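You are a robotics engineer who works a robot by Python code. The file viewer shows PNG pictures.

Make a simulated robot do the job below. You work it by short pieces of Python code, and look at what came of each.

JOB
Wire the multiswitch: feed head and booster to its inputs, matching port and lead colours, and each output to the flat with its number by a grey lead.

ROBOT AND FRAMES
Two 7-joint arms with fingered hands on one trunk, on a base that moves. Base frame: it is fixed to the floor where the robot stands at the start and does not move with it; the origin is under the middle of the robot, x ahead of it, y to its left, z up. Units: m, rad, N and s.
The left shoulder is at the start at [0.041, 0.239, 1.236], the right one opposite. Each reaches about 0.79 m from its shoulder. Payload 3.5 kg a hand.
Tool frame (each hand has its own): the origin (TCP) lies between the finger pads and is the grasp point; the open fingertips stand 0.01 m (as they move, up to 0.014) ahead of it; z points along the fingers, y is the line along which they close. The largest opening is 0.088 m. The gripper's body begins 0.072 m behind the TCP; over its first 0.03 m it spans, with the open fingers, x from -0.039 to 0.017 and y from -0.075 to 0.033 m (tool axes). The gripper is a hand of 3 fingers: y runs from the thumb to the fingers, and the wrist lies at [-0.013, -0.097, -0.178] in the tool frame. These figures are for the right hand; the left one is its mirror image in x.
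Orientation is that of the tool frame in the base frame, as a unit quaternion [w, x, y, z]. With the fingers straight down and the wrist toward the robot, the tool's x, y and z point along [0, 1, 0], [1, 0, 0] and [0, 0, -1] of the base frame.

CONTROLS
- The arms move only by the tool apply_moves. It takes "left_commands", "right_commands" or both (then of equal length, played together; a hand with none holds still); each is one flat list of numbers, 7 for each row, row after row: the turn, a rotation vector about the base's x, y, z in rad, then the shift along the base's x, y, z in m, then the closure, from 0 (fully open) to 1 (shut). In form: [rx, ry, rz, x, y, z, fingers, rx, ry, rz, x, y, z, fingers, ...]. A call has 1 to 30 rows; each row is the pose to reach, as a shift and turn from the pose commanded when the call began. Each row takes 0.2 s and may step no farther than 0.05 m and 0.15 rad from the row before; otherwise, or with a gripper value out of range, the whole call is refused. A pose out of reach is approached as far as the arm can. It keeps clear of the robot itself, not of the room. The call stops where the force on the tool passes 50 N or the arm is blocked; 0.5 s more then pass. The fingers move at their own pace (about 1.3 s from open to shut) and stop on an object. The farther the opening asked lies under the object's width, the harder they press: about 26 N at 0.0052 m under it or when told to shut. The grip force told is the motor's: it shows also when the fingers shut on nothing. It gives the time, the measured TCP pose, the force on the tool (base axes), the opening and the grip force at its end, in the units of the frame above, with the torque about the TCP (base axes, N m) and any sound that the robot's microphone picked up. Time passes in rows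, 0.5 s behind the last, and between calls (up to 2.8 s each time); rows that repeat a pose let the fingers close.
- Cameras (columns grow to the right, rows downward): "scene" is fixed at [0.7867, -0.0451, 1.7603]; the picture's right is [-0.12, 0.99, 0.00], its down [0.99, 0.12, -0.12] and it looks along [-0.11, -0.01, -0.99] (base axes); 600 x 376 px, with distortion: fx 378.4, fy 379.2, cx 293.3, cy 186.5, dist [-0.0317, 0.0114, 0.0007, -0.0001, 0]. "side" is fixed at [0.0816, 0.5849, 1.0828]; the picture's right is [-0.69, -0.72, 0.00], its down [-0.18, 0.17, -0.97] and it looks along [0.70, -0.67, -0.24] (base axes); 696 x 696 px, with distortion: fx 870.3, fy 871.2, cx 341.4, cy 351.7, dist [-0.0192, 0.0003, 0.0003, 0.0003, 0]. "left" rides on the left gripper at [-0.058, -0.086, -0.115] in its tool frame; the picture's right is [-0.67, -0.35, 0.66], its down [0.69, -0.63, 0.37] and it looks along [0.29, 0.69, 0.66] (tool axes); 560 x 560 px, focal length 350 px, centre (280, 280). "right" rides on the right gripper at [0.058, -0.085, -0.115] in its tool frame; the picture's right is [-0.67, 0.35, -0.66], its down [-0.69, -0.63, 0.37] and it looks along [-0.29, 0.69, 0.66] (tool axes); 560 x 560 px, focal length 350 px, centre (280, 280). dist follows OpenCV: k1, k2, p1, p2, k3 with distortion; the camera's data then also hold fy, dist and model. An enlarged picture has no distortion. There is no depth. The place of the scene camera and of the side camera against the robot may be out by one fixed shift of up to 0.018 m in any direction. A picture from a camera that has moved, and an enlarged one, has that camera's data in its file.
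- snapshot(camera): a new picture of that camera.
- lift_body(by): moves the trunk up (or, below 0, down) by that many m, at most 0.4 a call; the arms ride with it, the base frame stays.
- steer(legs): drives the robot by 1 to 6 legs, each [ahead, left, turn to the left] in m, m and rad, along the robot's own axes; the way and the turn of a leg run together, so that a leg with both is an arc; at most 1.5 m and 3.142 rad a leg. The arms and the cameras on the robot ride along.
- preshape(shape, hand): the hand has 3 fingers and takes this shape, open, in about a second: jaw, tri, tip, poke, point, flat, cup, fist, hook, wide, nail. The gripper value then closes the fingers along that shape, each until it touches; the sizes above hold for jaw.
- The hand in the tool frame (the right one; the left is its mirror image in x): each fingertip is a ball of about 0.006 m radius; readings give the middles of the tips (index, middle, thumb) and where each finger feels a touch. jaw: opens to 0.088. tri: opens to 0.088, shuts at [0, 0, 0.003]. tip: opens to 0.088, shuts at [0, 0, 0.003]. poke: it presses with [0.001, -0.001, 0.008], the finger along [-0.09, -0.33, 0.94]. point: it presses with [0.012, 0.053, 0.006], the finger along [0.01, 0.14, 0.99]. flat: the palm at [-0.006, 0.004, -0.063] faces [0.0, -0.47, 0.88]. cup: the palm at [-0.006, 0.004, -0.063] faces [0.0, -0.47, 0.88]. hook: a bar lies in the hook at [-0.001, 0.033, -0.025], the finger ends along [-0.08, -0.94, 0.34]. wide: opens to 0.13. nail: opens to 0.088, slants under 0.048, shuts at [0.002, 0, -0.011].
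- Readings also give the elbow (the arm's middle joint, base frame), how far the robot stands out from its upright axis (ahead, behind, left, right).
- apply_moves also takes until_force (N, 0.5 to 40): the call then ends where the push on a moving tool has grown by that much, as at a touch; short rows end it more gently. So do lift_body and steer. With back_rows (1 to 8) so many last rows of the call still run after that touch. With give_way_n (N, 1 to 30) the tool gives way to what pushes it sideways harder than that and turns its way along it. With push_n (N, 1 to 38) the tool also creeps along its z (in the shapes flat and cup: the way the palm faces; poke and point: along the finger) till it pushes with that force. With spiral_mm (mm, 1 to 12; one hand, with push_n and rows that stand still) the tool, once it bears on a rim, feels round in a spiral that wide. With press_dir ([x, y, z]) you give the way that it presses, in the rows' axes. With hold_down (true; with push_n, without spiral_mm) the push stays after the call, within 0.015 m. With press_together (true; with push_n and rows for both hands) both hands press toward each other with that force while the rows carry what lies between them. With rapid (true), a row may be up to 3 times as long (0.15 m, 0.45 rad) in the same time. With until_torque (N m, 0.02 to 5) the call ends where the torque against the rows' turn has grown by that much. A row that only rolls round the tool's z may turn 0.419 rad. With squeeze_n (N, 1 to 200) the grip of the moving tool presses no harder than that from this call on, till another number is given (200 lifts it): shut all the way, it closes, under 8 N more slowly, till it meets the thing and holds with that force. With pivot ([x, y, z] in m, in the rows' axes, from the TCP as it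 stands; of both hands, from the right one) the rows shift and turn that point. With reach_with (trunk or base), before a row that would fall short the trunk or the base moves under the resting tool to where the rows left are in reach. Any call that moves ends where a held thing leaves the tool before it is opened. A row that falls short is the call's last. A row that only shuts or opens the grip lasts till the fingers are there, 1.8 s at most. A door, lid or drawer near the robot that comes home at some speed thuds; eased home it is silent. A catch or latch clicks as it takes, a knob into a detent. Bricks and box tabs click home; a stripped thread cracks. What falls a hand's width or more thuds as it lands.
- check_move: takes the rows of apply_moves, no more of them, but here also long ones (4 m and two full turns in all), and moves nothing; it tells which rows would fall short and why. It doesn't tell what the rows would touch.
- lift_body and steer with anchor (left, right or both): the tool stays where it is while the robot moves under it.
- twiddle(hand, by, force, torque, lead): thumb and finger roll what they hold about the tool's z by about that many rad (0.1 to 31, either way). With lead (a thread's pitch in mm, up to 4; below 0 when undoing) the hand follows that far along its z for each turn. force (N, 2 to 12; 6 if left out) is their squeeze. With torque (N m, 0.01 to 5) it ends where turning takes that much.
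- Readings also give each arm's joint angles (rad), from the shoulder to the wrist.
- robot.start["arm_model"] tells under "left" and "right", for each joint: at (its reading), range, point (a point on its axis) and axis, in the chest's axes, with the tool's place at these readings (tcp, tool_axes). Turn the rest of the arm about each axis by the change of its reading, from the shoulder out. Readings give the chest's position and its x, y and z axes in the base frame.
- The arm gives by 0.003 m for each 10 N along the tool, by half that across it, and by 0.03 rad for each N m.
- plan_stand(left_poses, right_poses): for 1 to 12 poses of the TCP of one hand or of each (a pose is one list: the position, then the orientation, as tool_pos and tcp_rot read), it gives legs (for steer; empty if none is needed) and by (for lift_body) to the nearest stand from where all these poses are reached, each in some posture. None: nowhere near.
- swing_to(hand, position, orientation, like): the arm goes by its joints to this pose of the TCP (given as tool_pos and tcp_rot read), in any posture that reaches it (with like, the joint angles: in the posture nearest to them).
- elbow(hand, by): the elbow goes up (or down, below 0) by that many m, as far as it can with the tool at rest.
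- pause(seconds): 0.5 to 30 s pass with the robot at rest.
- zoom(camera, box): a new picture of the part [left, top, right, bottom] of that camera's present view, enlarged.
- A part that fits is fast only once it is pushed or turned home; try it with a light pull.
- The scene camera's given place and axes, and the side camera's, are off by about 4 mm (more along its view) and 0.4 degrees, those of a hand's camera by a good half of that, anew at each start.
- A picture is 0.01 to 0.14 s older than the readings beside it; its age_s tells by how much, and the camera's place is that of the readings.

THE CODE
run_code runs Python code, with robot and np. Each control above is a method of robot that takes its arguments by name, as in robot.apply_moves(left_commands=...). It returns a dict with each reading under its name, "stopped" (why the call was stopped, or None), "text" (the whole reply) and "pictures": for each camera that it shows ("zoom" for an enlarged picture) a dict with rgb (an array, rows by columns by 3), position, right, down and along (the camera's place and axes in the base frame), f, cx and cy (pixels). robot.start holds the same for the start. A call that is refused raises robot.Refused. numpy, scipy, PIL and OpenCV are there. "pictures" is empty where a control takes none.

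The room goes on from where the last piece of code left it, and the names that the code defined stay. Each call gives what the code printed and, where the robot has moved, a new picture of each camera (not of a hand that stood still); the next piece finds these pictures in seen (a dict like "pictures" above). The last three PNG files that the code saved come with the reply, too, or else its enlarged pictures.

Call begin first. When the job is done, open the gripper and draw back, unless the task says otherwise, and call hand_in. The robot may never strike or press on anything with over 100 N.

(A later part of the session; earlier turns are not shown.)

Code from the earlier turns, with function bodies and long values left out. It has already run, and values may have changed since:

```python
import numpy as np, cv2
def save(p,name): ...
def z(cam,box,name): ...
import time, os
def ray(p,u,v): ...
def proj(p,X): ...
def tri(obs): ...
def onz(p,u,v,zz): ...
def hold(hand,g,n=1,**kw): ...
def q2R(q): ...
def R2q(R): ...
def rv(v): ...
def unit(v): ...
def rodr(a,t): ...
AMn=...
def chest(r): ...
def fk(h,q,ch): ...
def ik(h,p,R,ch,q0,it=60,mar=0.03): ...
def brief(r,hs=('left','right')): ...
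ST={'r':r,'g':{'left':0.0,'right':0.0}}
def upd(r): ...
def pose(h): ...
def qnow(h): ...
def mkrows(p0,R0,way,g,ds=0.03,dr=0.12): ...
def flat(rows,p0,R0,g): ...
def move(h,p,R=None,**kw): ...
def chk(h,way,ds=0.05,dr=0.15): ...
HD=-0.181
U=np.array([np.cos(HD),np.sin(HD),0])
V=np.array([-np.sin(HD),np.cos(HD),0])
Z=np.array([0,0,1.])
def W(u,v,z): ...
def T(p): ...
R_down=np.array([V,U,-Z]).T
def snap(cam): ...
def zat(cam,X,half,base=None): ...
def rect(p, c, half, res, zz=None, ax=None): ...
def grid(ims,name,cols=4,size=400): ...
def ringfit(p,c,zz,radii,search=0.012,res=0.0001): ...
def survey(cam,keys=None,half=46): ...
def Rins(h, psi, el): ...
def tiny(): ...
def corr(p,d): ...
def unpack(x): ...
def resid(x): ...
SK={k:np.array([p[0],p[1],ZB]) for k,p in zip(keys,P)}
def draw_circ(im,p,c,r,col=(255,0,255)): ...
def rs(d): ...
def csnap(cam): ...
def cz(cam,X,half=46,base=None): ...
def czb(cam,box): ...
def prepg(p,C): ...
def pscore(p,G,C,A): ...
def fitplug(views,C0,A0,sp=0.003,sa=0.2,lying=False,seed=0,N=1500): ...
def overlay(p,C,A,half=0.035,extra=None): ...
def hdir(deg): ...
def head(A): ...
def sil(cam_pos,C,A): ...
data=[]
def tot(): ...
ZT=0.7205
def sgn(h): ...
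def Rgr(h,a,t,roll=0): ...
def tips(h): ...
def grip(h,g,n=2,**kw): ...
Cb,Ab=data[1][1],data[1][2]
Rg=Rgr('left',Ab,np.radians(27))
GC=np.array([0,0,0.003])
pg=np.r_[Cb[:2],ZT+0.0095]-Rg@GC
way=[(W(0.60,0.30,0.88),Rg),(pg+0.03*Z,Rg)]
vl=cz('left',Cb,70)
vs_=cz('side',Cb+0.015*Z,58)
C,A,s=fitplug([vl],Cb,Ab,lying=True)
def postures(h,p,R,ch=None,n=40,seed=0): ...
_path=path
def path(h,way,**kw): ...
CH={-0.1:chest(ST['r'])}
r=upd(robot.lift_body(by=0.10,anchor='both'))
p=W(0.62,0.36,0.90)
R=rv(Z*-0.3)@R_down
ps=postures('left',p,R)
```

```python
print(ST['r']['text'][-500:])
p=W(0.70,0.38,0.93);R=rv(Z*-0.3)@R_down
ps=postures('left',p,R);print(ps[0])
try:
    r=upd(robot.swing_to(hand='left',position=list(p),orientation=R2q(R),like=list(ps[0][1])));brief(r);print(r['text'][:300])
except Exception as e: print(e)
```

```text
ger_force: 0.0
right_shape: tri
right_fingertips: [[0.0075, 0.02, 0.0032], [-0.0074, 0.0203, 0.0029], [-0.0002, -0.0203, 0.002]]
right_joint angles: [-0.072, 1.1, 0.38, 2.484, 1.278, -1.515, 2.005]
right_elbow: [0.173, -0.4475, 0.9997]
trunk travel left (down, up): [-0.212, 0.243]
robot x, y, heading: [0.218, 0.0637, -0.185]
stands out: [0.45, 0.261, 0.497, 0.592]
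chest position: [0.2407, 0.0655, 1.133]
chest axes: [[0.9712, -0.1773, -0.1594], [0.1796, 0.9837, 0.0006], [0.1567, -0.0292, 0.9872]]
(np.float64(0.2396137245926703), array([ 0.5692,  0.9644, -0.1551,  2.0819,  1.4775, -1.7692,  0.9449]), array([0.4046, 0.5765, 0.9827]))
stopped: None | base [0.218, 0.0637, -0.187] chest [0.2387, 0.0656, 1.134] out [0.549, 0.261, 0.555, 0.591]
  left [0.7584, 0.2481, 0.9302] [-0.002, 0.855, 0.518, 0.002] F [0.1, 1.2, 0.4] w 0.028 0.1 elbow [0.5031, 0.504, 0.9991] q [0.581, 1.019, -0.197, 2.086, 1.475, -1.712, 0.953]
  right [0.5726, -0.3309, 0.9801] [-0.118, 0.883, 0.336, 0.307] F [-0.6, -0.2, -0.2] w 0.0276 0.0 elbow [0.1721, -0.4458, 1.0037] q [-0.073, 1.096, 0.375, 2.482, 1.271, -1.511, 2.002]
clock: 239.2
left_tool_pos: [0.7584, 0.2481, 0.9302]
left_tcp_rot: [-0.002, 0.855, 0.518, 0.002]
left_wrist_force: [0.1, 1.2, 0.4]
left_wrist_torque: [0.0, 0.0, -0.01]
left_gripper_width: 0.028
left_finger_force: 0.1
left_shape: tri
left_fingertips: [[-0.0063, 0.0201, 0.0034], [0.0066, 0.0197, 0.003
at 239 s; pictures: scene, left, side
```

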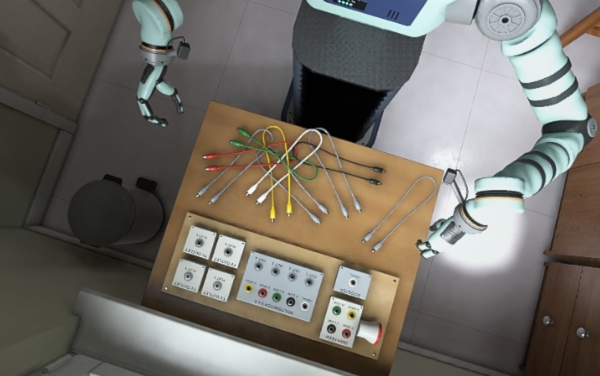

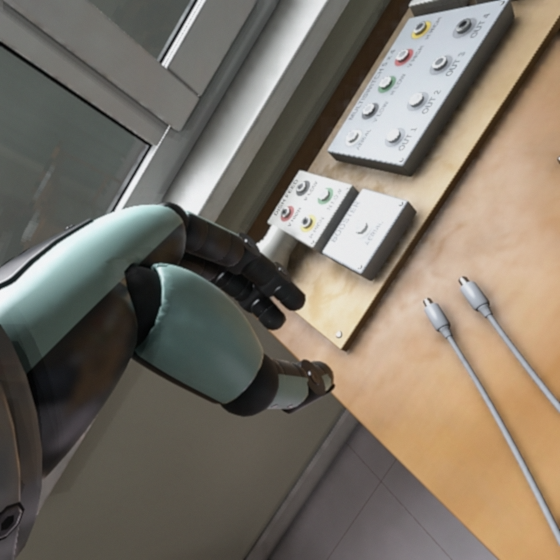

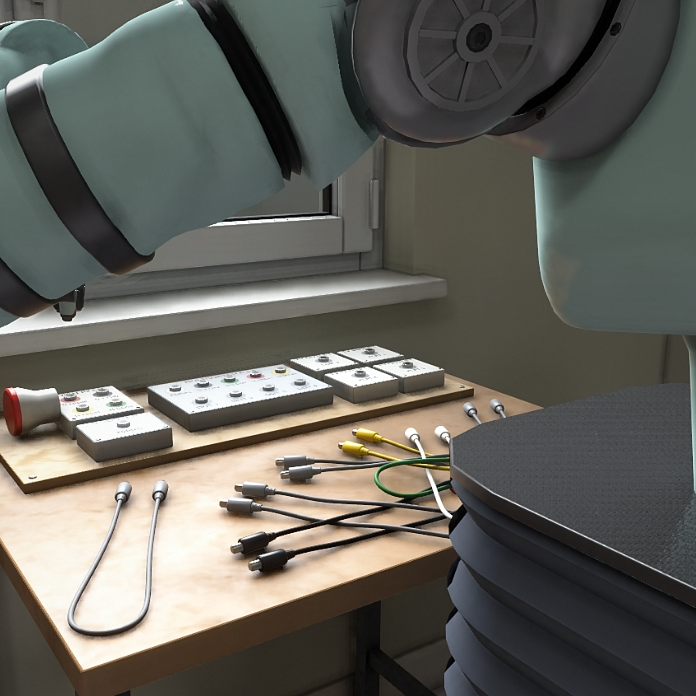

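```python
r=move('right',W(0.74,-0.20,0.95),Rins('right',0.9,0.9))
CH={}
def level(): return ST['r']['chest position'][2]-1.233
def rec():
    r=ST['r'];CH[round(level(),2)]=chest(r);print(round(level(),3),T(r['chest position']),np.arcsin(-chest(r)[1][2,0]),r['stopped'],T(r['left_elbow']),T(r['right_elbow']),r['trunk travel left (down, up)'])
rec()
upd(robot.lift_body(by=-0.09,anchor='both'));rec()
grid([snap('scene'),snap('side')],'a.png',2,600)
upd(robot.lift_body(by=0.19,anchor='both'));rec()
upd(robot.lift_body(by=0.08,anchor='both'));rec()
brief(ST['r'])
```

```text
off by 0.0041 0.008
-0.099 [0.2235 0.1075 1.134 ] 0.15845942717943728 None [0.4001 0.5848 0.9977] [ 0.3605 -0.3789  0.9816] [-0.212, 0.243]
-0.198 [0.265  0.1085 1.0347] 0.294508981349984 None [0.4444 0.616  0.9777] [ 0.4025 -0.4123  0.9533] [-0.122, 0.333]
0.002 [0.1931 0.1076 1.2351] 0.05791306688086108 None [0.3619 0.5469 1.0401] [ 0.327  -0.3405  1.0373] [-0.312, 0.143]
0.082 [0.1799 0.1076 1.3146] 0.014220390654677749 None [0.339  0.5211 1.0976] [ 0.3114 -0.3136  1.0969] [-0.392, 0.063]
stopped: None | base [0.218, 0.0637, -0.185] chest [0.1963, 0.0735, 1.3146] out [0.567, 0.261, 0.489, 0.5]
  left [0.7576, 0.248, 0.9289] [-0.002, 0.855, 0.519, 0.0] F [0.9, 0.1, -0.1] w 0.028 0.1 elbow [0.4273, 0.4516, 1.0976] q [0.339, 0.677, -0.37, 1.63, 0.997, -1.223, 0.483]
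  right [0.6919, -0.3292, 0.9519] [-0.118, 0.883, 0.33, 0.311] F [0.0, -0.3, -0.7] w 0.0276 0.1 elbow [0.2499, -0.3645, 1.0969] q [0.236, 0.707, -0.332, 1.635, 0.595, -0.908, 1.667]
at 248 s; pictures: scene, right, side, a.png
```

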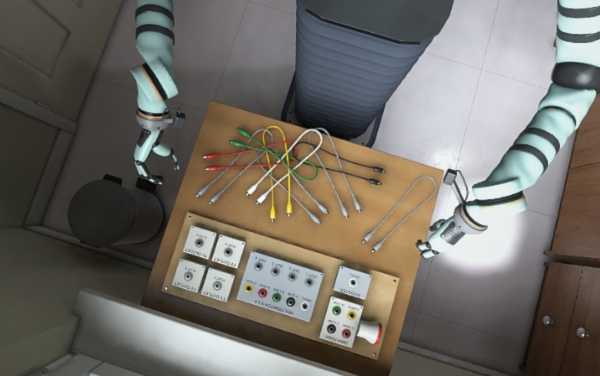

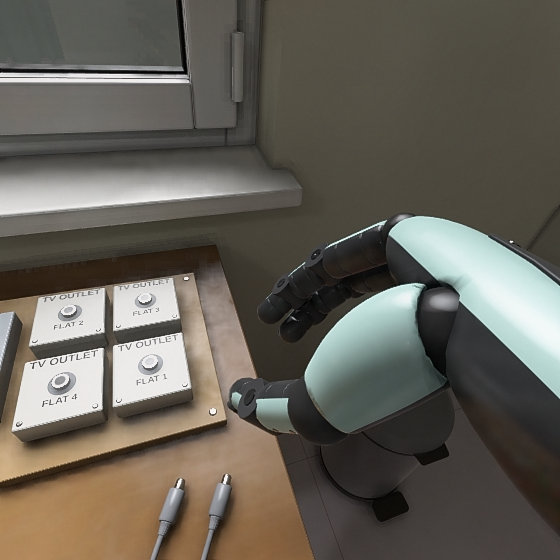

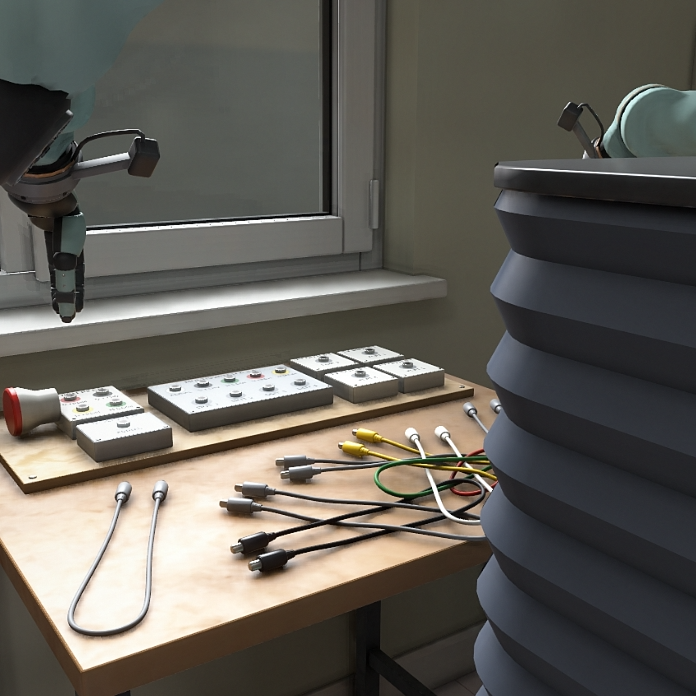

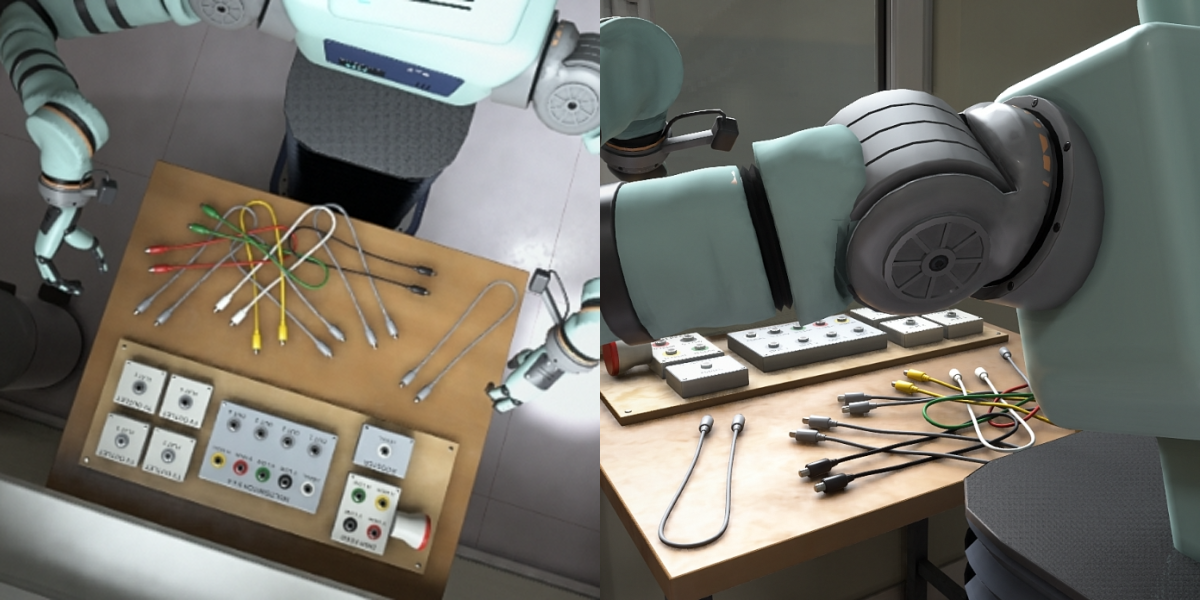

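```python
LV=np.array([-0.28,-0.198,-0.099,0.002,0.082]);LU=np.array([0.305,0.265,0.2235,0.1931,0.1799]);LPI=np.array([0.43,0.2945,0.1585,0.058,0.014])
BASE={'du':0.0,'dv':0.0}
def chest_at(l,du=0,dv=0):
    return W(np.interp(l,LV,LU)+du+BASE['du'],0.1076+dv+BASE['dv'],1.233+l),rv(Z*HD)@rv([0,np.interp(l,LV,LPI),0])
def best(h,p,R,l,du=0,dv=0,n=14):
    ps=postures(h,p,R,chest_at(l,du,dv),n=n);return ps[0] if ps else None
def show(b): return 'none' if b is None else '%.2f q=%s elbow=%s'%(b[0],np.round(b[1],2),np.round(b[2],2))
for l in [0.08,0.0]: print('pick black',l,show(best('left',pg,Rg,l)))
for du in [0,0.04]:
  for h,k,psi in [('left','Dblk',-0.3),('left','Dblk',-0.8),('left','Mblk',-0.3),('right','Dblk',0.6),('right','Myel',0.4),('right','F3',0.4)]:
    for l in [-0.15,-0.2]:
        print(du,h,k,psi,l,show(best(h,SK[k]+0.02*Z,Rins(h,psi,0.47),l,du)))
```

```text
pick black 0.08 0.26 q=[ 0.28  0.23 -0.97  1.21  2.27  1.43 -2.49] elbow=[0.32 0.39 1.03]
pick black 0.0 0.36 q=[ 0.17  0.26 -0.79  1.63 -0.   -1.68  1.28] elbow=[0.29 0.4  0.94]
0 left Dblk -0.3 -0.15 1.06 q=[ 1.23  0.35 -1.02  0.77  2.6   1.14 -0.53] elbow=[0.56 0.36 0.93]
0 left Dblk -0.3 -0.2 2.39 q=[ 1.94  0.44 -2.38  1.13 -2.78  1.14  0.19] elbow=[0.63 0.33 1.05]
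0 left Dblk -0.8 -0.15 1.42 q=[ 1.3   0.62 -1.41  0.89  2.82  0.5  -0.15] elbow=[0.57 0.43 0.97]
0 left Dblk -0.8 -0.2 1.51 q=[ 1.51  0.82 -1.57  1.23  0.15 -0.69 -2.97] elbow=[0.59 0.47 0.97]
0 left Mblk -0.3 -0.15 1.03 q=[ 1.27  0.06 -0.97  0.64  2.42  1.31 -0.57] elbow=[0.55 0.27 0.93]
0 left Mblk -0.3 -0.2 0.73 q=[ 1.58  0.34 -1.51  1.05  0.68 -1.63 -2.65] elbow=[0.61 0.32 0.95]
0 right Dblk 0.6 -0.15 none
0 right Dblk 0.6 -0.2 none
0 right Myel 0.4 -0.15 1.21 q=[ 1.2   0.28 -1.05  0.92  2.52  1.27 -0.6 ] elbow=[ 0.56 -0.13  0.92]
0 right Myel 0.4 -0.2 2.47 q=[ 2.01  0.32 -2.37  1.23 -2.8   1.23  0.21] elbow=[ 0.63 -0.08  1.06]
0 right F3 0.4 -0.15 1.22 q=[ 1.15  0.66 -1.14  1.06  2.73  1.02 -0.45] elbow=[ 0.55 -0.24  0.95]
0 right F3 0.4 -0.2 1.69 q=[ 1.32  0.86 -1.27  1.36  0.35 -1.21 -2.96] elbow=[ 0.57 -0.28  0.94]
0.04 left Dblk -0.3 -0.15 1.24 q=[ 1.13  0.46 -1.04  1.09  2.53  1.36 -0.61] elbow=[0.59 0.4  0.92]
0.04 left Dblk -0.3 -0.2 2.93 q=[ 1.19  0.59 -0.99  1.38  2.52  1.57 -0.79] elbow=[0.61 0.43 0.88]
0.04 left Dblk -0.8 -0.15 1.21 q=[ 1.25  0.74 -1.4   1.19  2.76  0.69 -0.22] elbow=[0.6  0.47 0.97]
0.04 left Dblk -0.8 -0.2 1.49 q=[ 1.43  0.92 -1.5   1.46  0.16 -0.84 -2.97] elbow=[0.62 0.5  0.97]
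0.04 left Mblk -0.3 -0.15 1.54 q=[ 1.16  0.17 -1.    0.99  2.32  1.56 -0.7 ] elbow=[0.58 0.32 0.9 ]
0.04 left Mblk -0.3 -0.2 0.90 q=[ 1.49  0.4  -1.42  1.29  0.68 -1.85 -2.58] elbow=[0.65 0.35 0.93]
0.04 right Dblk 0.6 -0.15 none
0.04 right Dblk 0.6 -0.2 none
0.04 right Myel 0.4 -0.15 1.54 q=[ 1.12  0.37 -1.06  1.19  2.44  1.46 -0.68] elbow=[ 0.59 -0.16  0.91]
0.04 right Myel 0.4 -0.2 2.91 q=[ 2.13  0.26 -2.52  1.44 -2.76  1.28  0.4 ] elbow=[ 0.66 -0.05  1.09]
0.04 right F3 0.4 -0.15 1.05 q=[ 1.08  0.76 -1.14  1.31  2.66  1.18 -0.48] elbow=[ 0.57 -0.27  0.94]
0.04 right F3 0.4 -0.2 1.85 q=[ 1.21  0.93 -1.18  1.56  0.35 -1.35 -2.93] elbow=[ 0.59 -0.3   0.93]
at 248 s; pictures: none, as the robot has not moved
```

```python
def qcost(h,q,ch):
    m=AMn[h];P=fk(h,q,ch)[2];mar=np.minimum(q-m['rng'][:,0],m['rng'][:,1]-q)
    e=T(P[3]);zmin=0.90 if e[0]>0.40 else 0.84
    return np.sum(np.maximum(0,0.6-mar)**2)*4+400*max(0,zmin-e[2])**2+0.15*(q[1]-0.6)**2+0.05*(q[2]+0.5)**2+1.5*max(0,0.5-abs(q[5]))**2
def postures(h,p,R,ch=None,n=24,seed=0,br=None):
    ch=ch or chest(ST['r']);rng=np.random.default_rng(seed);out=[]
    for i in range(n):
        s=br or rng.choice([-1,1])
        q0=np.array([rng.uniform(-0.1,1.6),rng.uniform(0,1.2),rng.uniform(-1.6,0.5),rng.uniform(0.8,2.0),rng.uniform(-1,2.7),s*rng.uniform(0.6,2.2),rng.uniform(-2.7,2.7)])
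        q,e=ik(h,p,R,ch,q0,it=40)
        if e<1e-3 and (br is None or q[5]*br>0): out.append((qcost(h,q,ch),q,T(fk(h,q,ch)[2][3])))
    out.sort(key=lambda x:x[0]);return out
def best(h,p,R,l,br=None,n=24):
    ps=postures(h,p,R,chest_at(l),n=n,br=br);return ps[0] if ps else None
t=time.time()
for br in (-1,1):
    print('branch',br)
    for l in [0.04]: print(' pick black',l,show(best('left',pg,Rg,l,br)))
    for k in ['Dblk','Mblk']:
        for psi in [0,-0.4,-0.8,-1.2,-1.6]:
            print(' ',k,psi,show(best('left',SK[k]+0.02*Z,Rins('left',psi,0.47),-0.17,br)))
print(time.time()-t)
```

```text
branch -1
 pick black 0.04 0.02 q=[ 0.3   0.32 -0.99  1.44  0.08 -1.62  1.49] elbow=[0.32 0.42 0.99]
  Dblk 0 0.37 q=[ 1.59  0.21 -1.86  0.53  0.97 -1.39 -2.63] elbow=[0.6  0.29 0.98]
  Dblk -0.4 0.63 q=[ 1.47  0.56 -1.6   1.01  0.45 -1.15 -2.78] elbow=[0.6  0.4  0.98]
  Dblk -0.8 0.04 q=[ 1.06  0.54 -0.72  1.03  0.11 -0.55  2.45] elbow=[0.54 0.43 0.89]
  Dblk -1.2 0.00 q=[ 1.11  0.46 -0.39  0.71  1.66 -0.47  0.46] elbow=[0.56 0.41 0.9 ]
  Dblk -1.6 none
  Mblk 0 none
  Mblk -0.4 0.36 q=[ 1.56  0.3  -1.67  0.95  0.62 -1.38 -2.66] elbow=[0.6  0.32 0.98]
  Mblk -0.8 0.55 q=[ 1.09  0.36 -0.81  1.12 -0.01 -0.84  2.69] elbow=[0.55 0.38 0.88]
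  Mblk -1.2 0.07 q=[ 1.15  0.47 -0.85  0.99  0.61 -0.3   1.81] elbow=[0.56 0.41 0.9 ]
  Mblk -1.6 none
branch 1
 pick black 0.04 0.30 q=[ 0.25  0.28 -0.91  1.44  2.22  1.58 -2.67] elbow=[0.31 0.41 0.99]
  Dblk 0 0.10 q=[ 1.32  0.13 -0.72  0.53  2.29  1.41 -0.62] elbow=[0.57 0.29 0.92]
  Dblk -0.4 0.33 q=[ 1.1   0.38 -0.7   1.    2.49  1.09 -0.8 ] elbow=[0.55 0.38 0.88]
  Dblk -0.8 1.44 q=[ 1.64  0.66 -2.04  1.04  2.83  0.63  0.37] elbow=[0.6  0.42 1.03]
  Dblk -1.2 0.13 q=[ 1.53  0.66 -1.92  0.72  1.2   0.35  1.85] elbow=[0.6  0.43 1.  ]
  Dblk -1.6 none
  Mblk 0 none
  Mblk -0.4 0.13 q=[ 1.19  0.17 -0.85  0.94  2.36  1.33 -0.76] elbow=[0.56 0.31 0.89]
  Mblk -0.8 0.93 q=[ 1.1   0.36 -0.82  1.12  2.69  0.85 -0.88] elbow=[0.55 0.38 0.88]
  Mblk -1.2 0.17 q=[ 1.63  0.56 -1.97  1.    2.37  0.4   0.72] elbow=[0.61 0.39 1.02]
  Mblk -1.6 none
3.138479471206665
at 248 s; pictures: none, as the robot has not moved
```

```python
def setlevel(l,anchor='both'):
    for i in range(2):
        d=l-level()
        if abs(d)<0.012: break
        r=upd(robot.lift_body(by=float(np.clip(d*(0.93 if min(l,level())<-0.1 else 1),-0.4,0.4)),anchor=anchor))
        if r['stopped']: print('lift:',r['stopped'])
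    print('level',round(level(),3),'elbows',T(ST['r']['left_elbow']),T(ST['r']['right_elbow']))
def swing(h,p,R,q=None,br=None):
    if q is None:
        ps=postures(h,p,R,br=br);q0=qnow(h)
        q=min(ps,key=lambda x:x[0]+0.02*np.sum((x[1]-q0)**2))[1]
    r=upd(robot.swing_to(hand=h,position=[float(x) for x in p],orientation=R2q(R),like=[float(x) for x in q]))
    if r['stopped']: print('STOPPED',r['stopped'])
    return r
setlevel(0.03)
r=swing('left',pg+0.10*Z,Rg,br=-1);brief(r,['left'])
r=move('left',pg+0.03*Z,Rg);brief(r,['left']);print(T(tips('left')))
vl=cz('left',Cb,70);vs_=cz('side',Cb+0.015*Z,58)
C,A,s=fitplug([vl],Cb,Ab,lying=True);print(T(C),head(A),s)
grid([overlay(vl,Cb,Ab,0.05,tips('left')),overlay(vs_,Cb,Ab,0.05,tips('left'))],'a.png',2,600)
```

```text
level 0.035 elbows [0.3521 0.5375 1.0646] [ 0.3182 -0.33    1.0592]
stopped: None | base [0.218, 0.0637, -0.185] chest [0.2035, 0.0707, 1.2648] out [0.568, 0.261, 0.369, 0.518]
  left [0.6225, 0.1601, 0.8319] [-0.152, 0.743, 0.627, 0.179] F [0.0, -0.6, -0.1] w 0.028 0.1 elbow [0.3601, 0.3494, 0.9722] q [0.178, 0.281, -0.756, 1.85, 0.161, -1.93, 1.258]
stopped: None | base [0.218, 0.0637, -0.185] chest [0.2033, 0.0705, 1.2646] out [0.567, 0.261, 0.38, 0.518]
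  left [0.6208, 0.162, 0.7644] [-0.151, 0.746, 0.624, 0.178] F [-1.1, -0.7, 0.6] w 0.028 0.1 elbow [0.3699, 0.3537, 0.9792] q [0.213, 0.309, -0.862, 1.62, 0.072, -1.709, 1.349]
[[0.6016 0.2671 0.7584]
 [0.6012 0.2785 0.7646]
 [0.56   0.2716 0.7629]]
[0.5836 0.2722 0.7281] 90.18388686490074 [0.72]
at 252 s; pictures: scene, left, side, a.png
```

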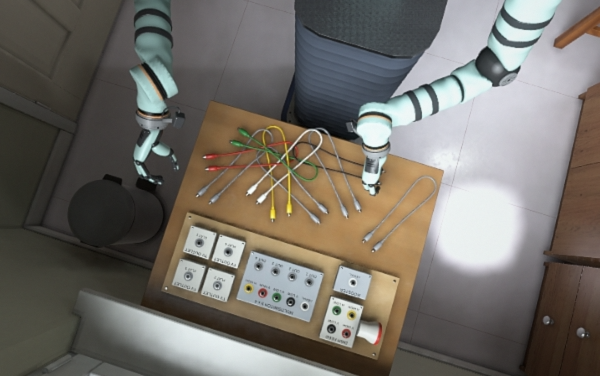

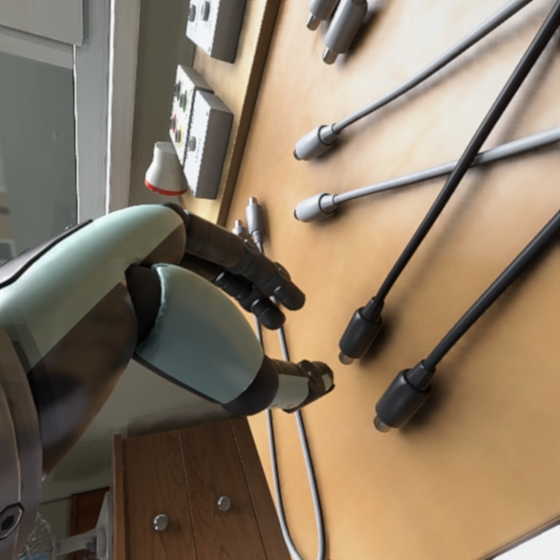

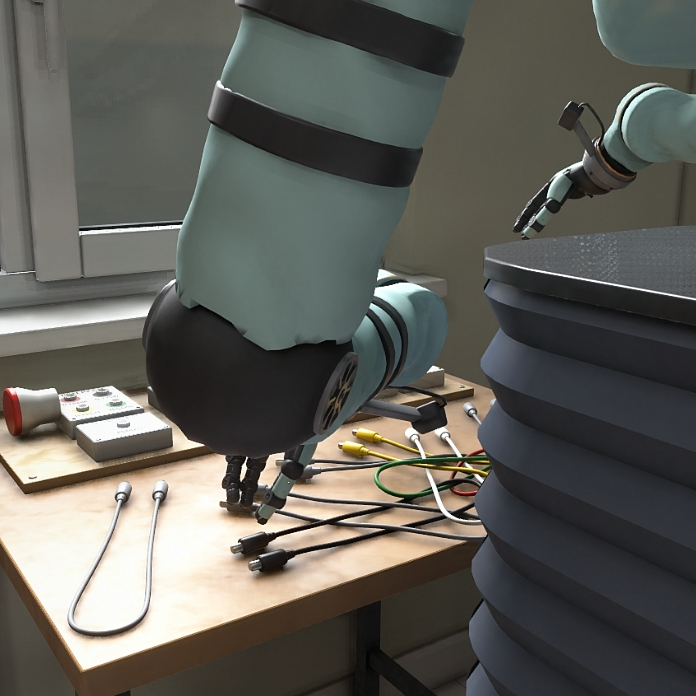

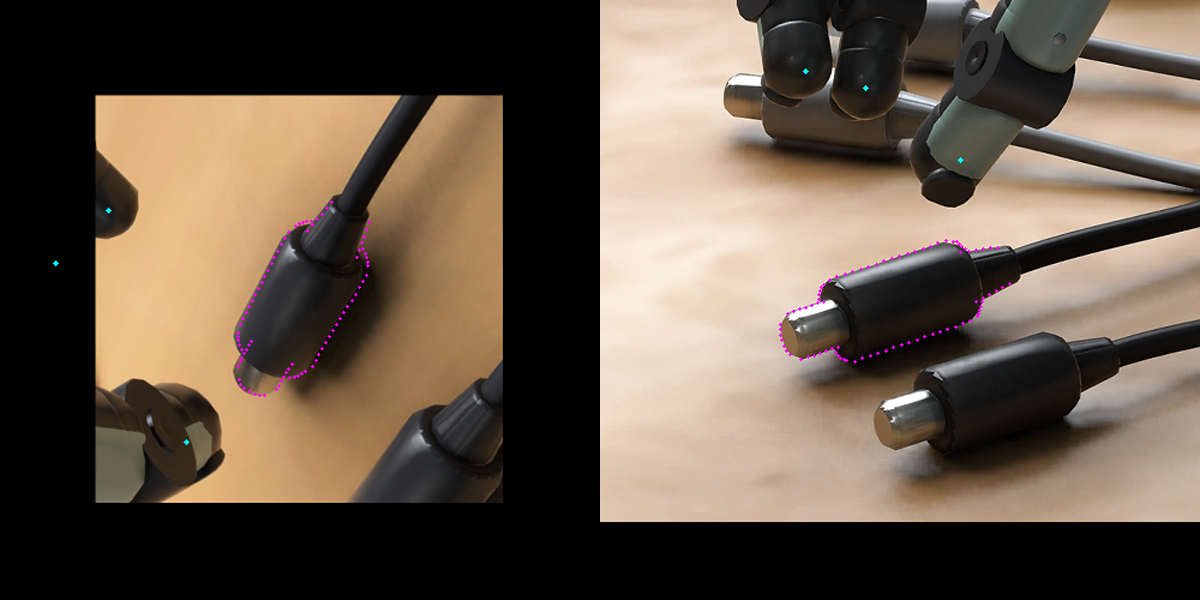

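```python
r=grip('left',0.76);print(r['left_gripper_width'],r['left_fingertips'])
def gcen(h):
    f=np.array(ST['r'][h+'_fingertips']);return ((f[0]+f[1])/2+f[2])/2
Ct=np.r_[(C[:2]+Cb[:2])/2,ZT+0.0095]
pg=Ct-Rg@gcen('left')
r=move('left',pg+0.012*Z,Rg);print(T(tips('left')))
r=move('left',pg-0.004*Z,Rg,ds=0.002,until_force=2.0);brief(r,['left']);print(T(tips('left')));print(r['text'])
vl=cz('left',Cb,70);vs_=cz('side',Cb+0.005*Z,58)
grid([overlay(vl,Cb,Ab,0.035,tips('left')),overlay(vs_,Cb,Ab,0.035,tips('left'))],'a.png',2,600)
```

```text
0.0191 [[-0.0067, 0.0158, 0.0032], [0.0068, 0.0168, 0.0024], [0.0, -0.0172, 0.0033]]
[[0.6006 0.2652 0.7379]
 [0.602  0.2766 0.744 ]
 [0.5675 0.2709 0.7407]]
STOPPED stopped in row 7 (left hand): the force on the tool changed by as much as was asked; the commanded pose now lies on the row's line, as far along as the tool got
off by 0.0061 0.006
stopped: stopped in row 7 (left hand): the force on the tool changed by as much as was asked; the commanded pose now lies on the row's line, as far along as the tool got | base [0.218, 0.0637, -0.185] chest [0.2025, 0.072, 1.2661] out [0.567, 0.261, 0.376, 0.518]
  left [0.6228, 0.1603, 0.7348] [-0.153, 0.743, 0.627, 0.178] F [0.3, 0.2, 1.3] w 0.02 0.0 elbow [0.3792, 0.3489, 0.982] q [0.244, 0.295, -0.908, 1.487, 0.037, -1.623, 1.405]
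[[0.5996 0.2655 0.7288]
 [0.601  0.2769 0.7349]
 [0.5665 0.2711 0.7319]]
clock: 256.3
left_tool_pos: [0.6228, 0.1603, 0.7348]
left_tcp_rot: [-0.153, 0.743, 0.627, 0.178]
left_wrist_force: [0.3, 0.2, 1.3]
left_wrist_torque: [0.01, 0.0, 0.04]
left_gripper_width: 0.02
left_finger_force: 0.0
left_shape: tri
left_fingertips: [[-0.0067, 0.0158, 0.0032], [0.0062, 0.0173, 0.003], [0.0, -0.0172, 0.0033]]
left_touch: [[-0.0117, 0.0161, 0.0096], -, -]
left_joint angles: [0.244, 0.295, -0.908, 1.487, 0.037, -1.623, 1.405]
left_elbow: [0.3792, 0.3489, 0.982]
right_tool_pos: [0.6918, -0.33, 0.9518]
right_tcp_rot: [-0.118, 0.883, 0.33, 0.311]
right_wrist_force: [-0.2, -0.6, -0.3]
right_wrist_torque: [-0.01, 0.01, 0.0]
right_gripper_width: 0.0276
right_finger_force: 0.0
right_shape: tri
right_fingertips: [[0.0075, 0.02, 0.0032], [-0.0074, 0.0203, 0.0029], [-0.0002, -0.0203, 0.002]]
right_joint angles: [0.258, 0.775, -0.272, 1.789, 0.705, -1.077, 1.737]
right_elbow: [0.2524, -0.3839, 1.0579]
left joints allow a turn about the tool's z of: [2.793, -0.873]
trunk travel left (down, up): [-0.34, 0.115]
robot x, y, heading: [0.218, 0.0637, -0.185]
stands out: [0.567, 0.261, 0.376, 0.518]
chest position: [0.2025, 0.072, 1.2661]
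chest axes: [[0.983, -0.1795, -0.0378], [0.1796, 0.9837, 0.0007], [0.0371, -0.0075, 0.9993]]
stopped in row 7 (left hand): the force on the tool changed by as much as was asked; the commanded pose now lies on the row's line, as far along as the tool got
at 256 s; pictures: scene, left, side, a.png
```

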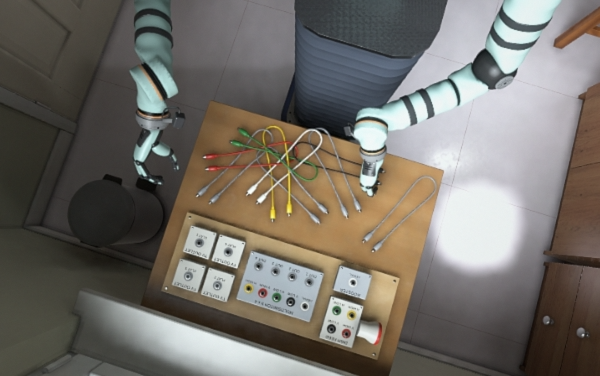

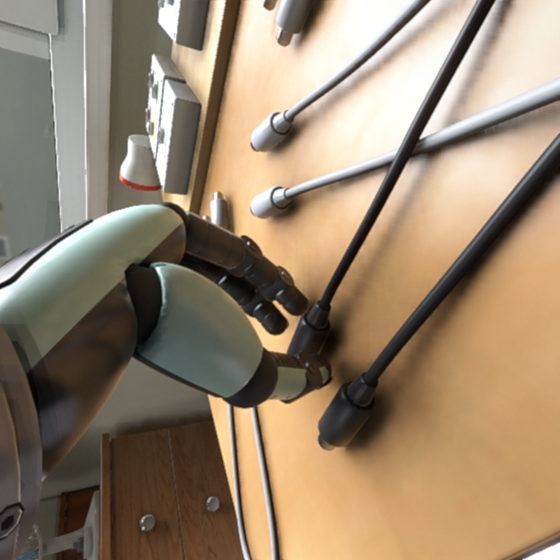

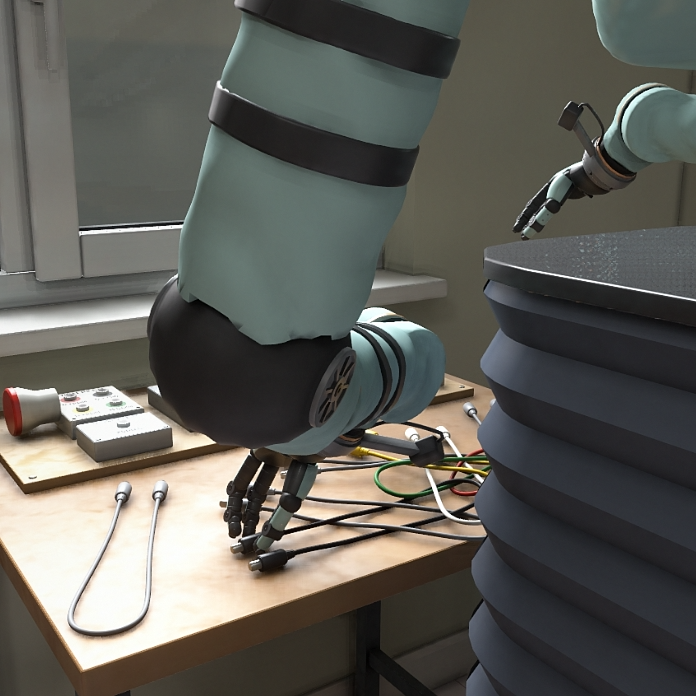

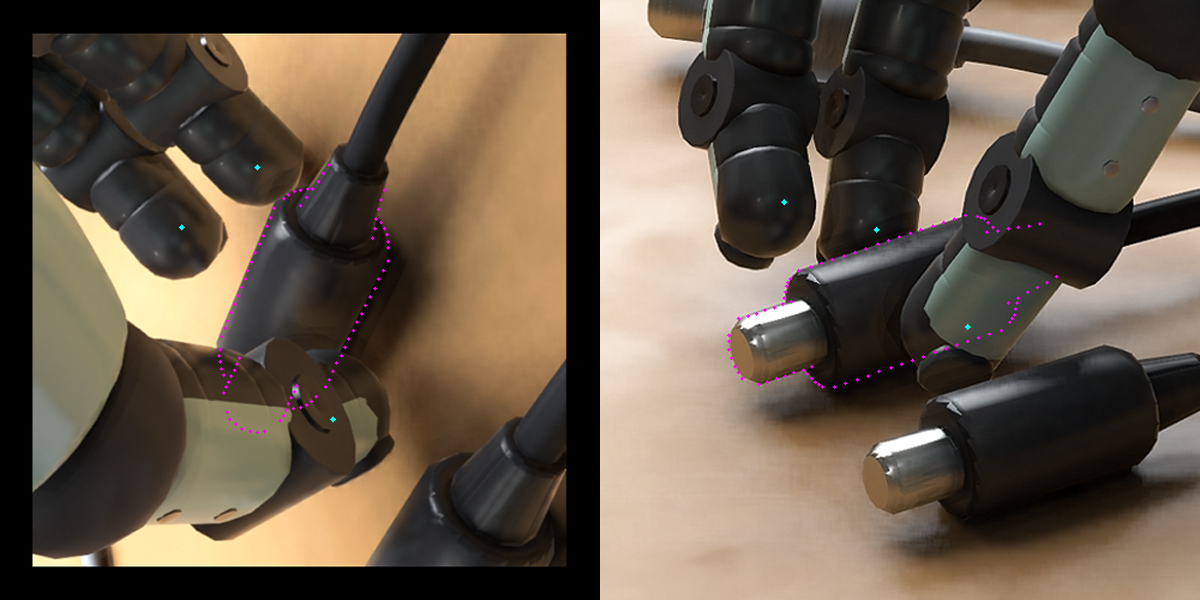

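```python
p,R=pose('left');ti=tips('left')[0]
Rr=rv(unit([Ab[0],Ab[1],0])*-0.075)
pn=ti+Rr@(p-ti);Rn=Rr@R
print(T(pn+np.array(ST['r']['left_fingertips'])@Rn.T))
r=move('left',pn,Rn);print(T(tips('left')),r.get('left_touch'),r['left_wrist_force'])
r=grip('left',1.0,3,squeeze_n=12);brief(r,['left']);print(T(tips('left')),r['left_fingertips'],r.get('left_touch'))
vl=cz('left',Cb,70);vs_=cz('side',Cb+0.005*Z,58)
grid([overlay(vl,Cb,Ab,0.035,tips('left')),overlay(vs_,Cb,Ab,0.035,tips('left'))],'a.png',2,600)
```

```text
[[0.5996 0.2655 0.7288]
 [0.6005 0.2769 0.735 ]
 [0.5664 0.2711 0.7295]]
[[0.6006 0.2652 0.7271]
 [0.6008 0.278  0.734 ]
 [0.5666 0.2723 0.7285]] None [0.5, -0.1, 0.0]
stopped: None | base [0.218, 0.0637, -0.185] chest [0.2022, 0.0717, 1.2661] out [0.567, 0.261, 0.381, 0.518]
  left [0.6234, 0.1594, 0.7336] [-0.121, 0.74, 0.631, 0.198] F [0.31, -0.06, 1.79] w 0.0054 9.6 elbow [0.3733, 0.3539, 0.9777] q [0.227, 0.312, -0.941, 1.496, -0.052, -1.585, 1.466]
[[0.5944 0.2648 0.7271]
 [0.5931 0.2772 0.7355]
 [0.5745 0.2708 0.7301]] [[-0.007, 0.0094, 0.0045], [0.0078, 0.0087, 0.0025], [0.0004, -0.0102, 0.0033]] [[-0.0074, 0.0073, 0.004], [0.0061, 0.0057, 0.0068], [-0.0007, -0.0069, 0.0049]]
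at 258 s; pictures: scene, left, side, a.png
```

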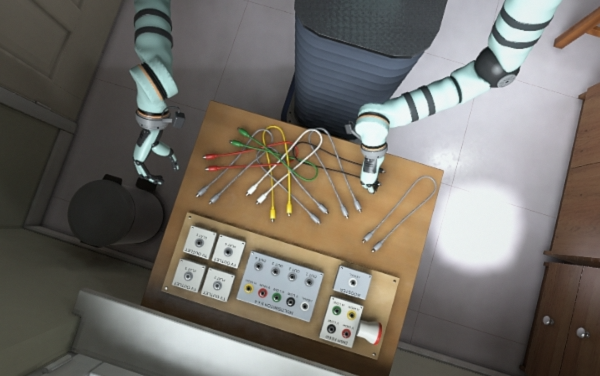

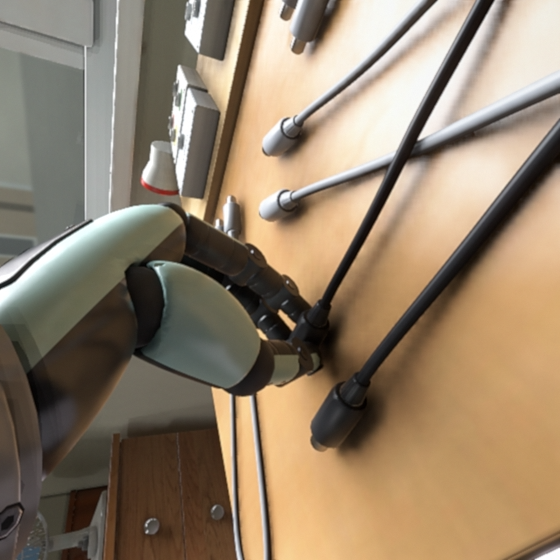

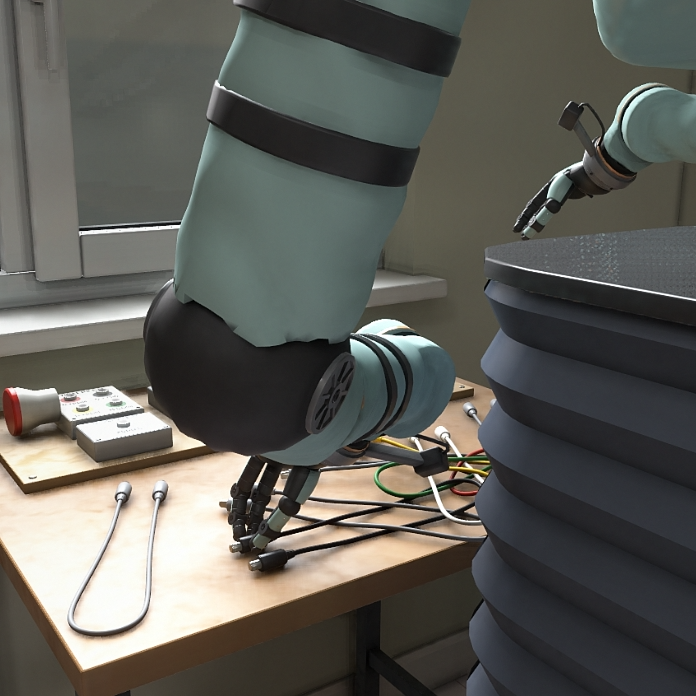

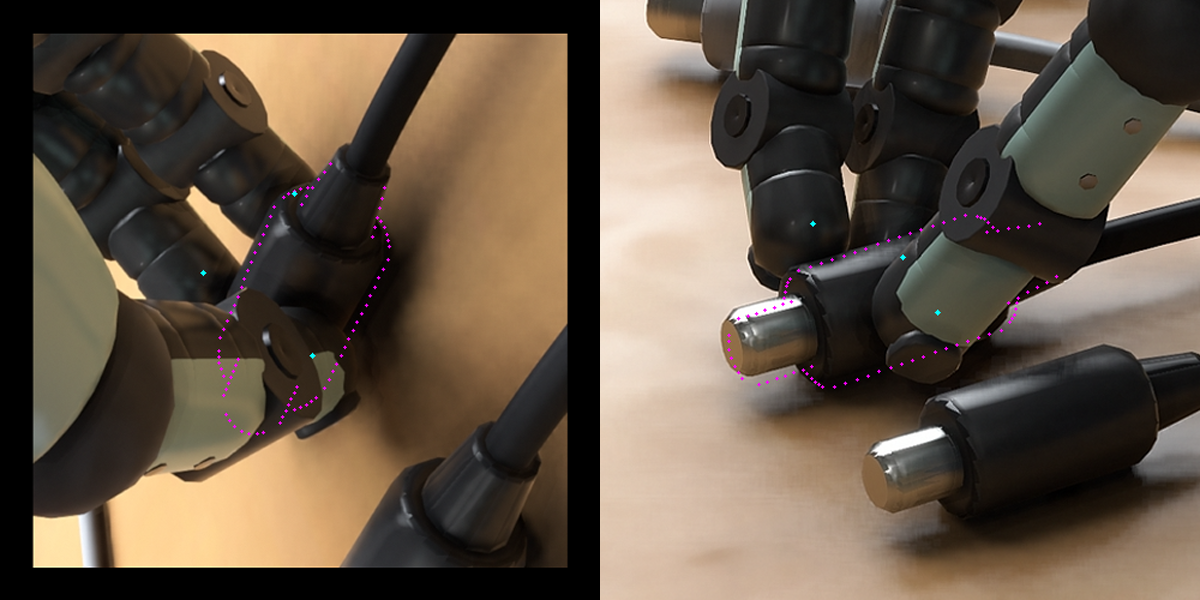

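```python
p,R=pose('left')
Cl=R.T@(Cb-p);Al=R.T@Ab;print('expected',Cl,Al)
r=move('left',p+0.02*Z,R,ds=0.005);brief(r,['left']);print(r['left_fingertips'],r.get('left_touch'))
def inhand(h,Cl,Al,cams,sp=0.002,sa=0.15,name='a.png'):
    p,R=pose(h);C0=p+R@Cl;A0=R@Al
    vw=[cz(c,C0,{'scene':50,'side':58,h:70}.get(c,46)) for c in cams];vw=[v for v in vw if v is not None]
    C,A,s=fitplug(vw,C0,A0,sp=sp,sa=sa)
    Cl,Al=R.T@(C-p),R.T@A
    print('in hand C',Cl,'A',Al,'tilt',round(np.degrees(np.arctan2(Al[2],abs(Al[0]))),1),'| world',T(C),T(A),s)
    grid([overlay(v,C,A,0.035,tips(h)) for v in vw],name,len(vw),500)
    return Cl,Al
Cl,Al=inhand('left',Cl,Al,['left','side','scene'])
```

```text
expected [-0.0005 -0.0019  0.0057] [ 0.8741 -0.0064  0.4858]
stopped: None | base [0.218, 0.0637, -0.185] chest [0.2026, 0.0719, 1.2661] out [0.567, 0.261, 0.381, 0.518]
  left [0.6222, 0.16, 0.7529] [-0.121, 0.738, 0.633, 0.201] F [0.3, -0.7, 0.3] w 0.0055 9.2 elbow [0.3679, 0.3554, 0.977] q [0.208, 0.314, -0.908, 1.573, -0.037, -1.642, 1.438]
[[-0.0079, 0.0104, 0.0037], [0.0075, 0.0086, 0.0038], [0.0004, -0.0102, 0.0033]] [[-0.0077, 0.0061, 0.0041], [0.0052, 0.0073, 0.0078], [-0.0015, -0.0052, 0.0045]]
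in hand C [-0.0017  0.0009  0.007 ] A [0.8786 0.0562 0.4742] tilt 28.4 | world [0.5846 0.2711 0.746 ] [ 0.0481  0.9986 -0.0226] [0.4, 0.63, 0.29]
at 260 s; pictures: scene, left, side, a.png
```

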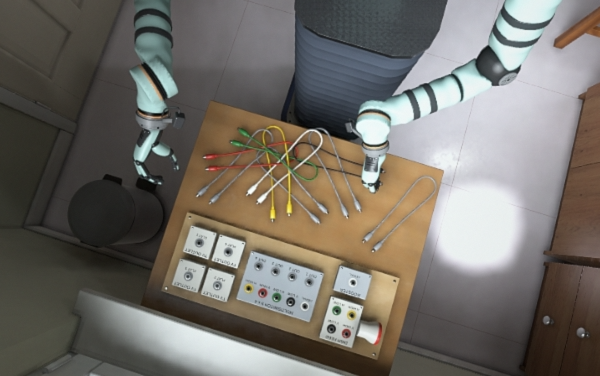

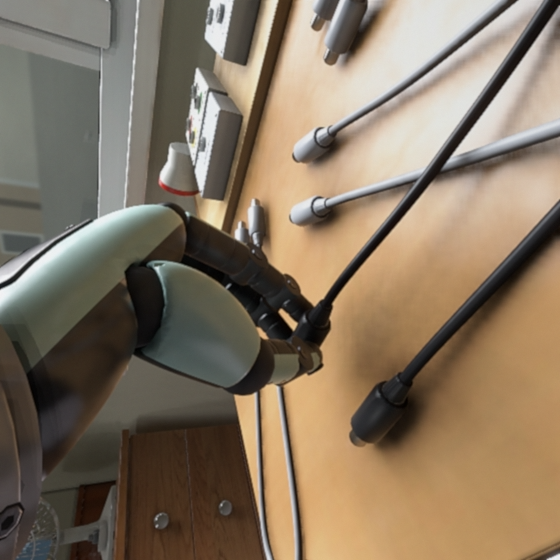

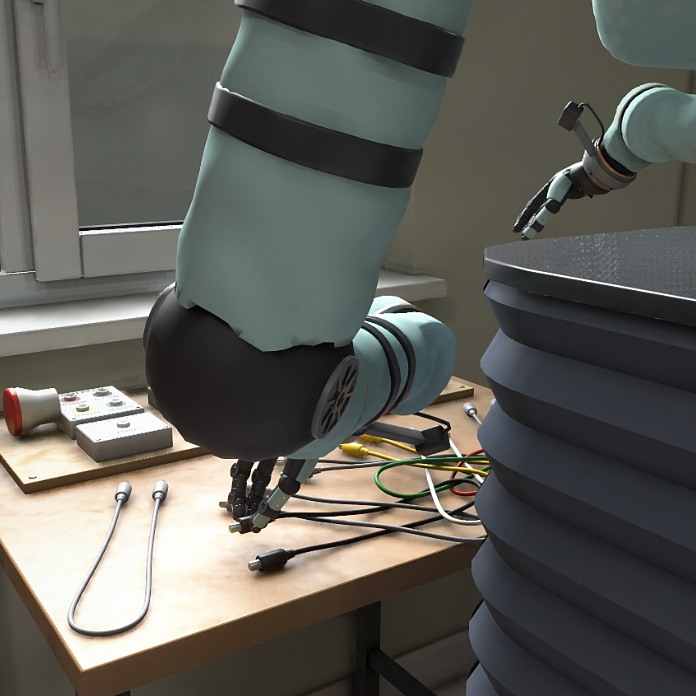

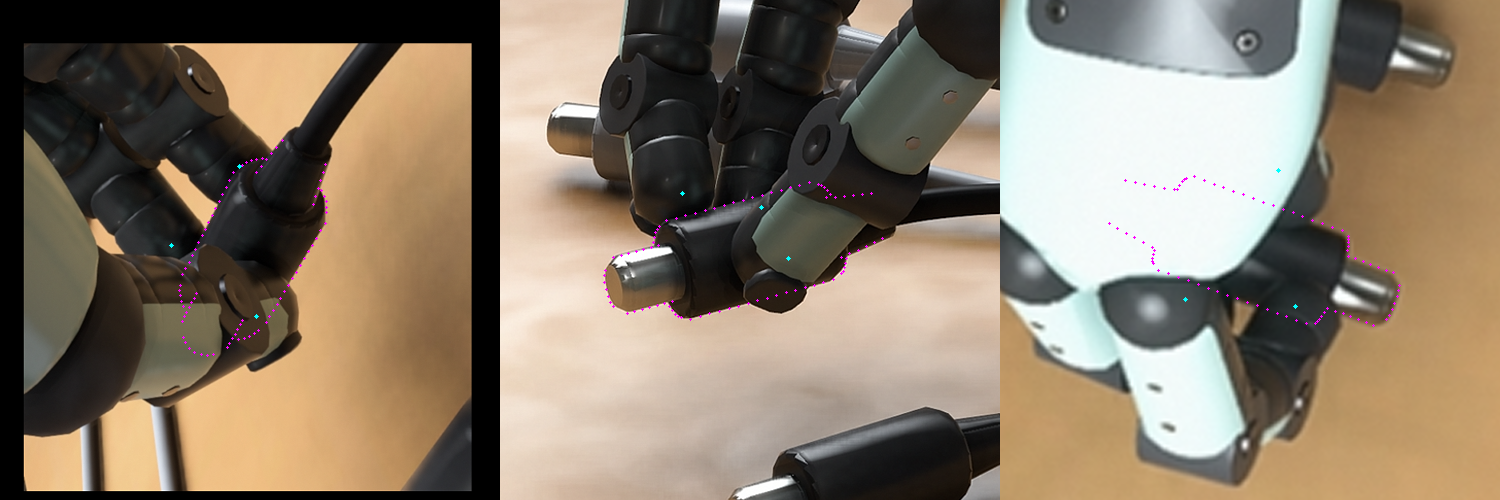

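```python
r=grip('left',1.0,4,squeeze_n=20);brief(r,['left']);print(r['left_fingertips'],r.get('left_touch'))
Cl,Al=inhand('left',Cl,Al,['left','side','scene'],name='b.png')
p,R=pose('left')
r=move('left',p+0.05*V+0.06*U+0.04*Z,R,ds=0.012);brief(r,['left']);print(r['left_fingertips'],r.get('left_touch'))
save(czb('scene',[170,100,450,276]),'a.png')
```

```text
stopped: None | base [0.218, 0.0637, -0.185] chest [0.2026, 0.0719, 1.2661] out [0.567, 0.261, 0.381, 0.518]
  left [0.6222, 0.1602, 0.753] [-0.121, 0.738, 0.633, 0.201] F [0.03, 0.01, -0.49] w 0.0051 13.4 elbow [0.3669, 0.358, 0.9814] q [0.208, 0.314, -0.908, 1.573, -0.037, -1.642, 1.438]
[[-0.0069, 0.0102, 0.0038], [0.0079, 0.0092, 0.003], [-0.0003, -0.0084, 0.003]] [[-0.0063, 0.0071, 0.0034], [0.0054, 0.0065, 0.009], [-0.0011, -0.0051, 0.0039]]
in hand C [-0.0018  0.0008  0.0068] A [0.8637 0.0509 0.5014] tilt 30.1 | world [0.5845 0.2711 0.7462] [ 0.0452  0.9975 -0.054 ] [0.36, 0.59, 0.26]
stopped: None | base [0.218, 0.0637, -0.185] chest [0.2031, 0.0721, 1.2657] out [0.567, 0.261, 0.416, 0.518]
  left [0.6912, 0.1986, 0.7919] [-0.121, 0.738, 0.633, 0.201] F [0.8, 0.9, -0.1] w 0.0051 14.2 elbow [0.4076, 0.3818, 0.9987] q [0.309, 0.429, -0.796, 1.614, 0.126, -1.604, 1.307]
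[[-0.0069, 0.0102, 0.0038], [0.0079, 0.0092, 0.003], [-0.0003, -0.0084, 0.003]] [[-0.0073, 0.0067, 0.0033], [0.0046, 0.0078, 0.0098], [-0.001, -0.0061, 0.0034]]
at 263 s; pictures: scene, left, side, b.png, a.png
```

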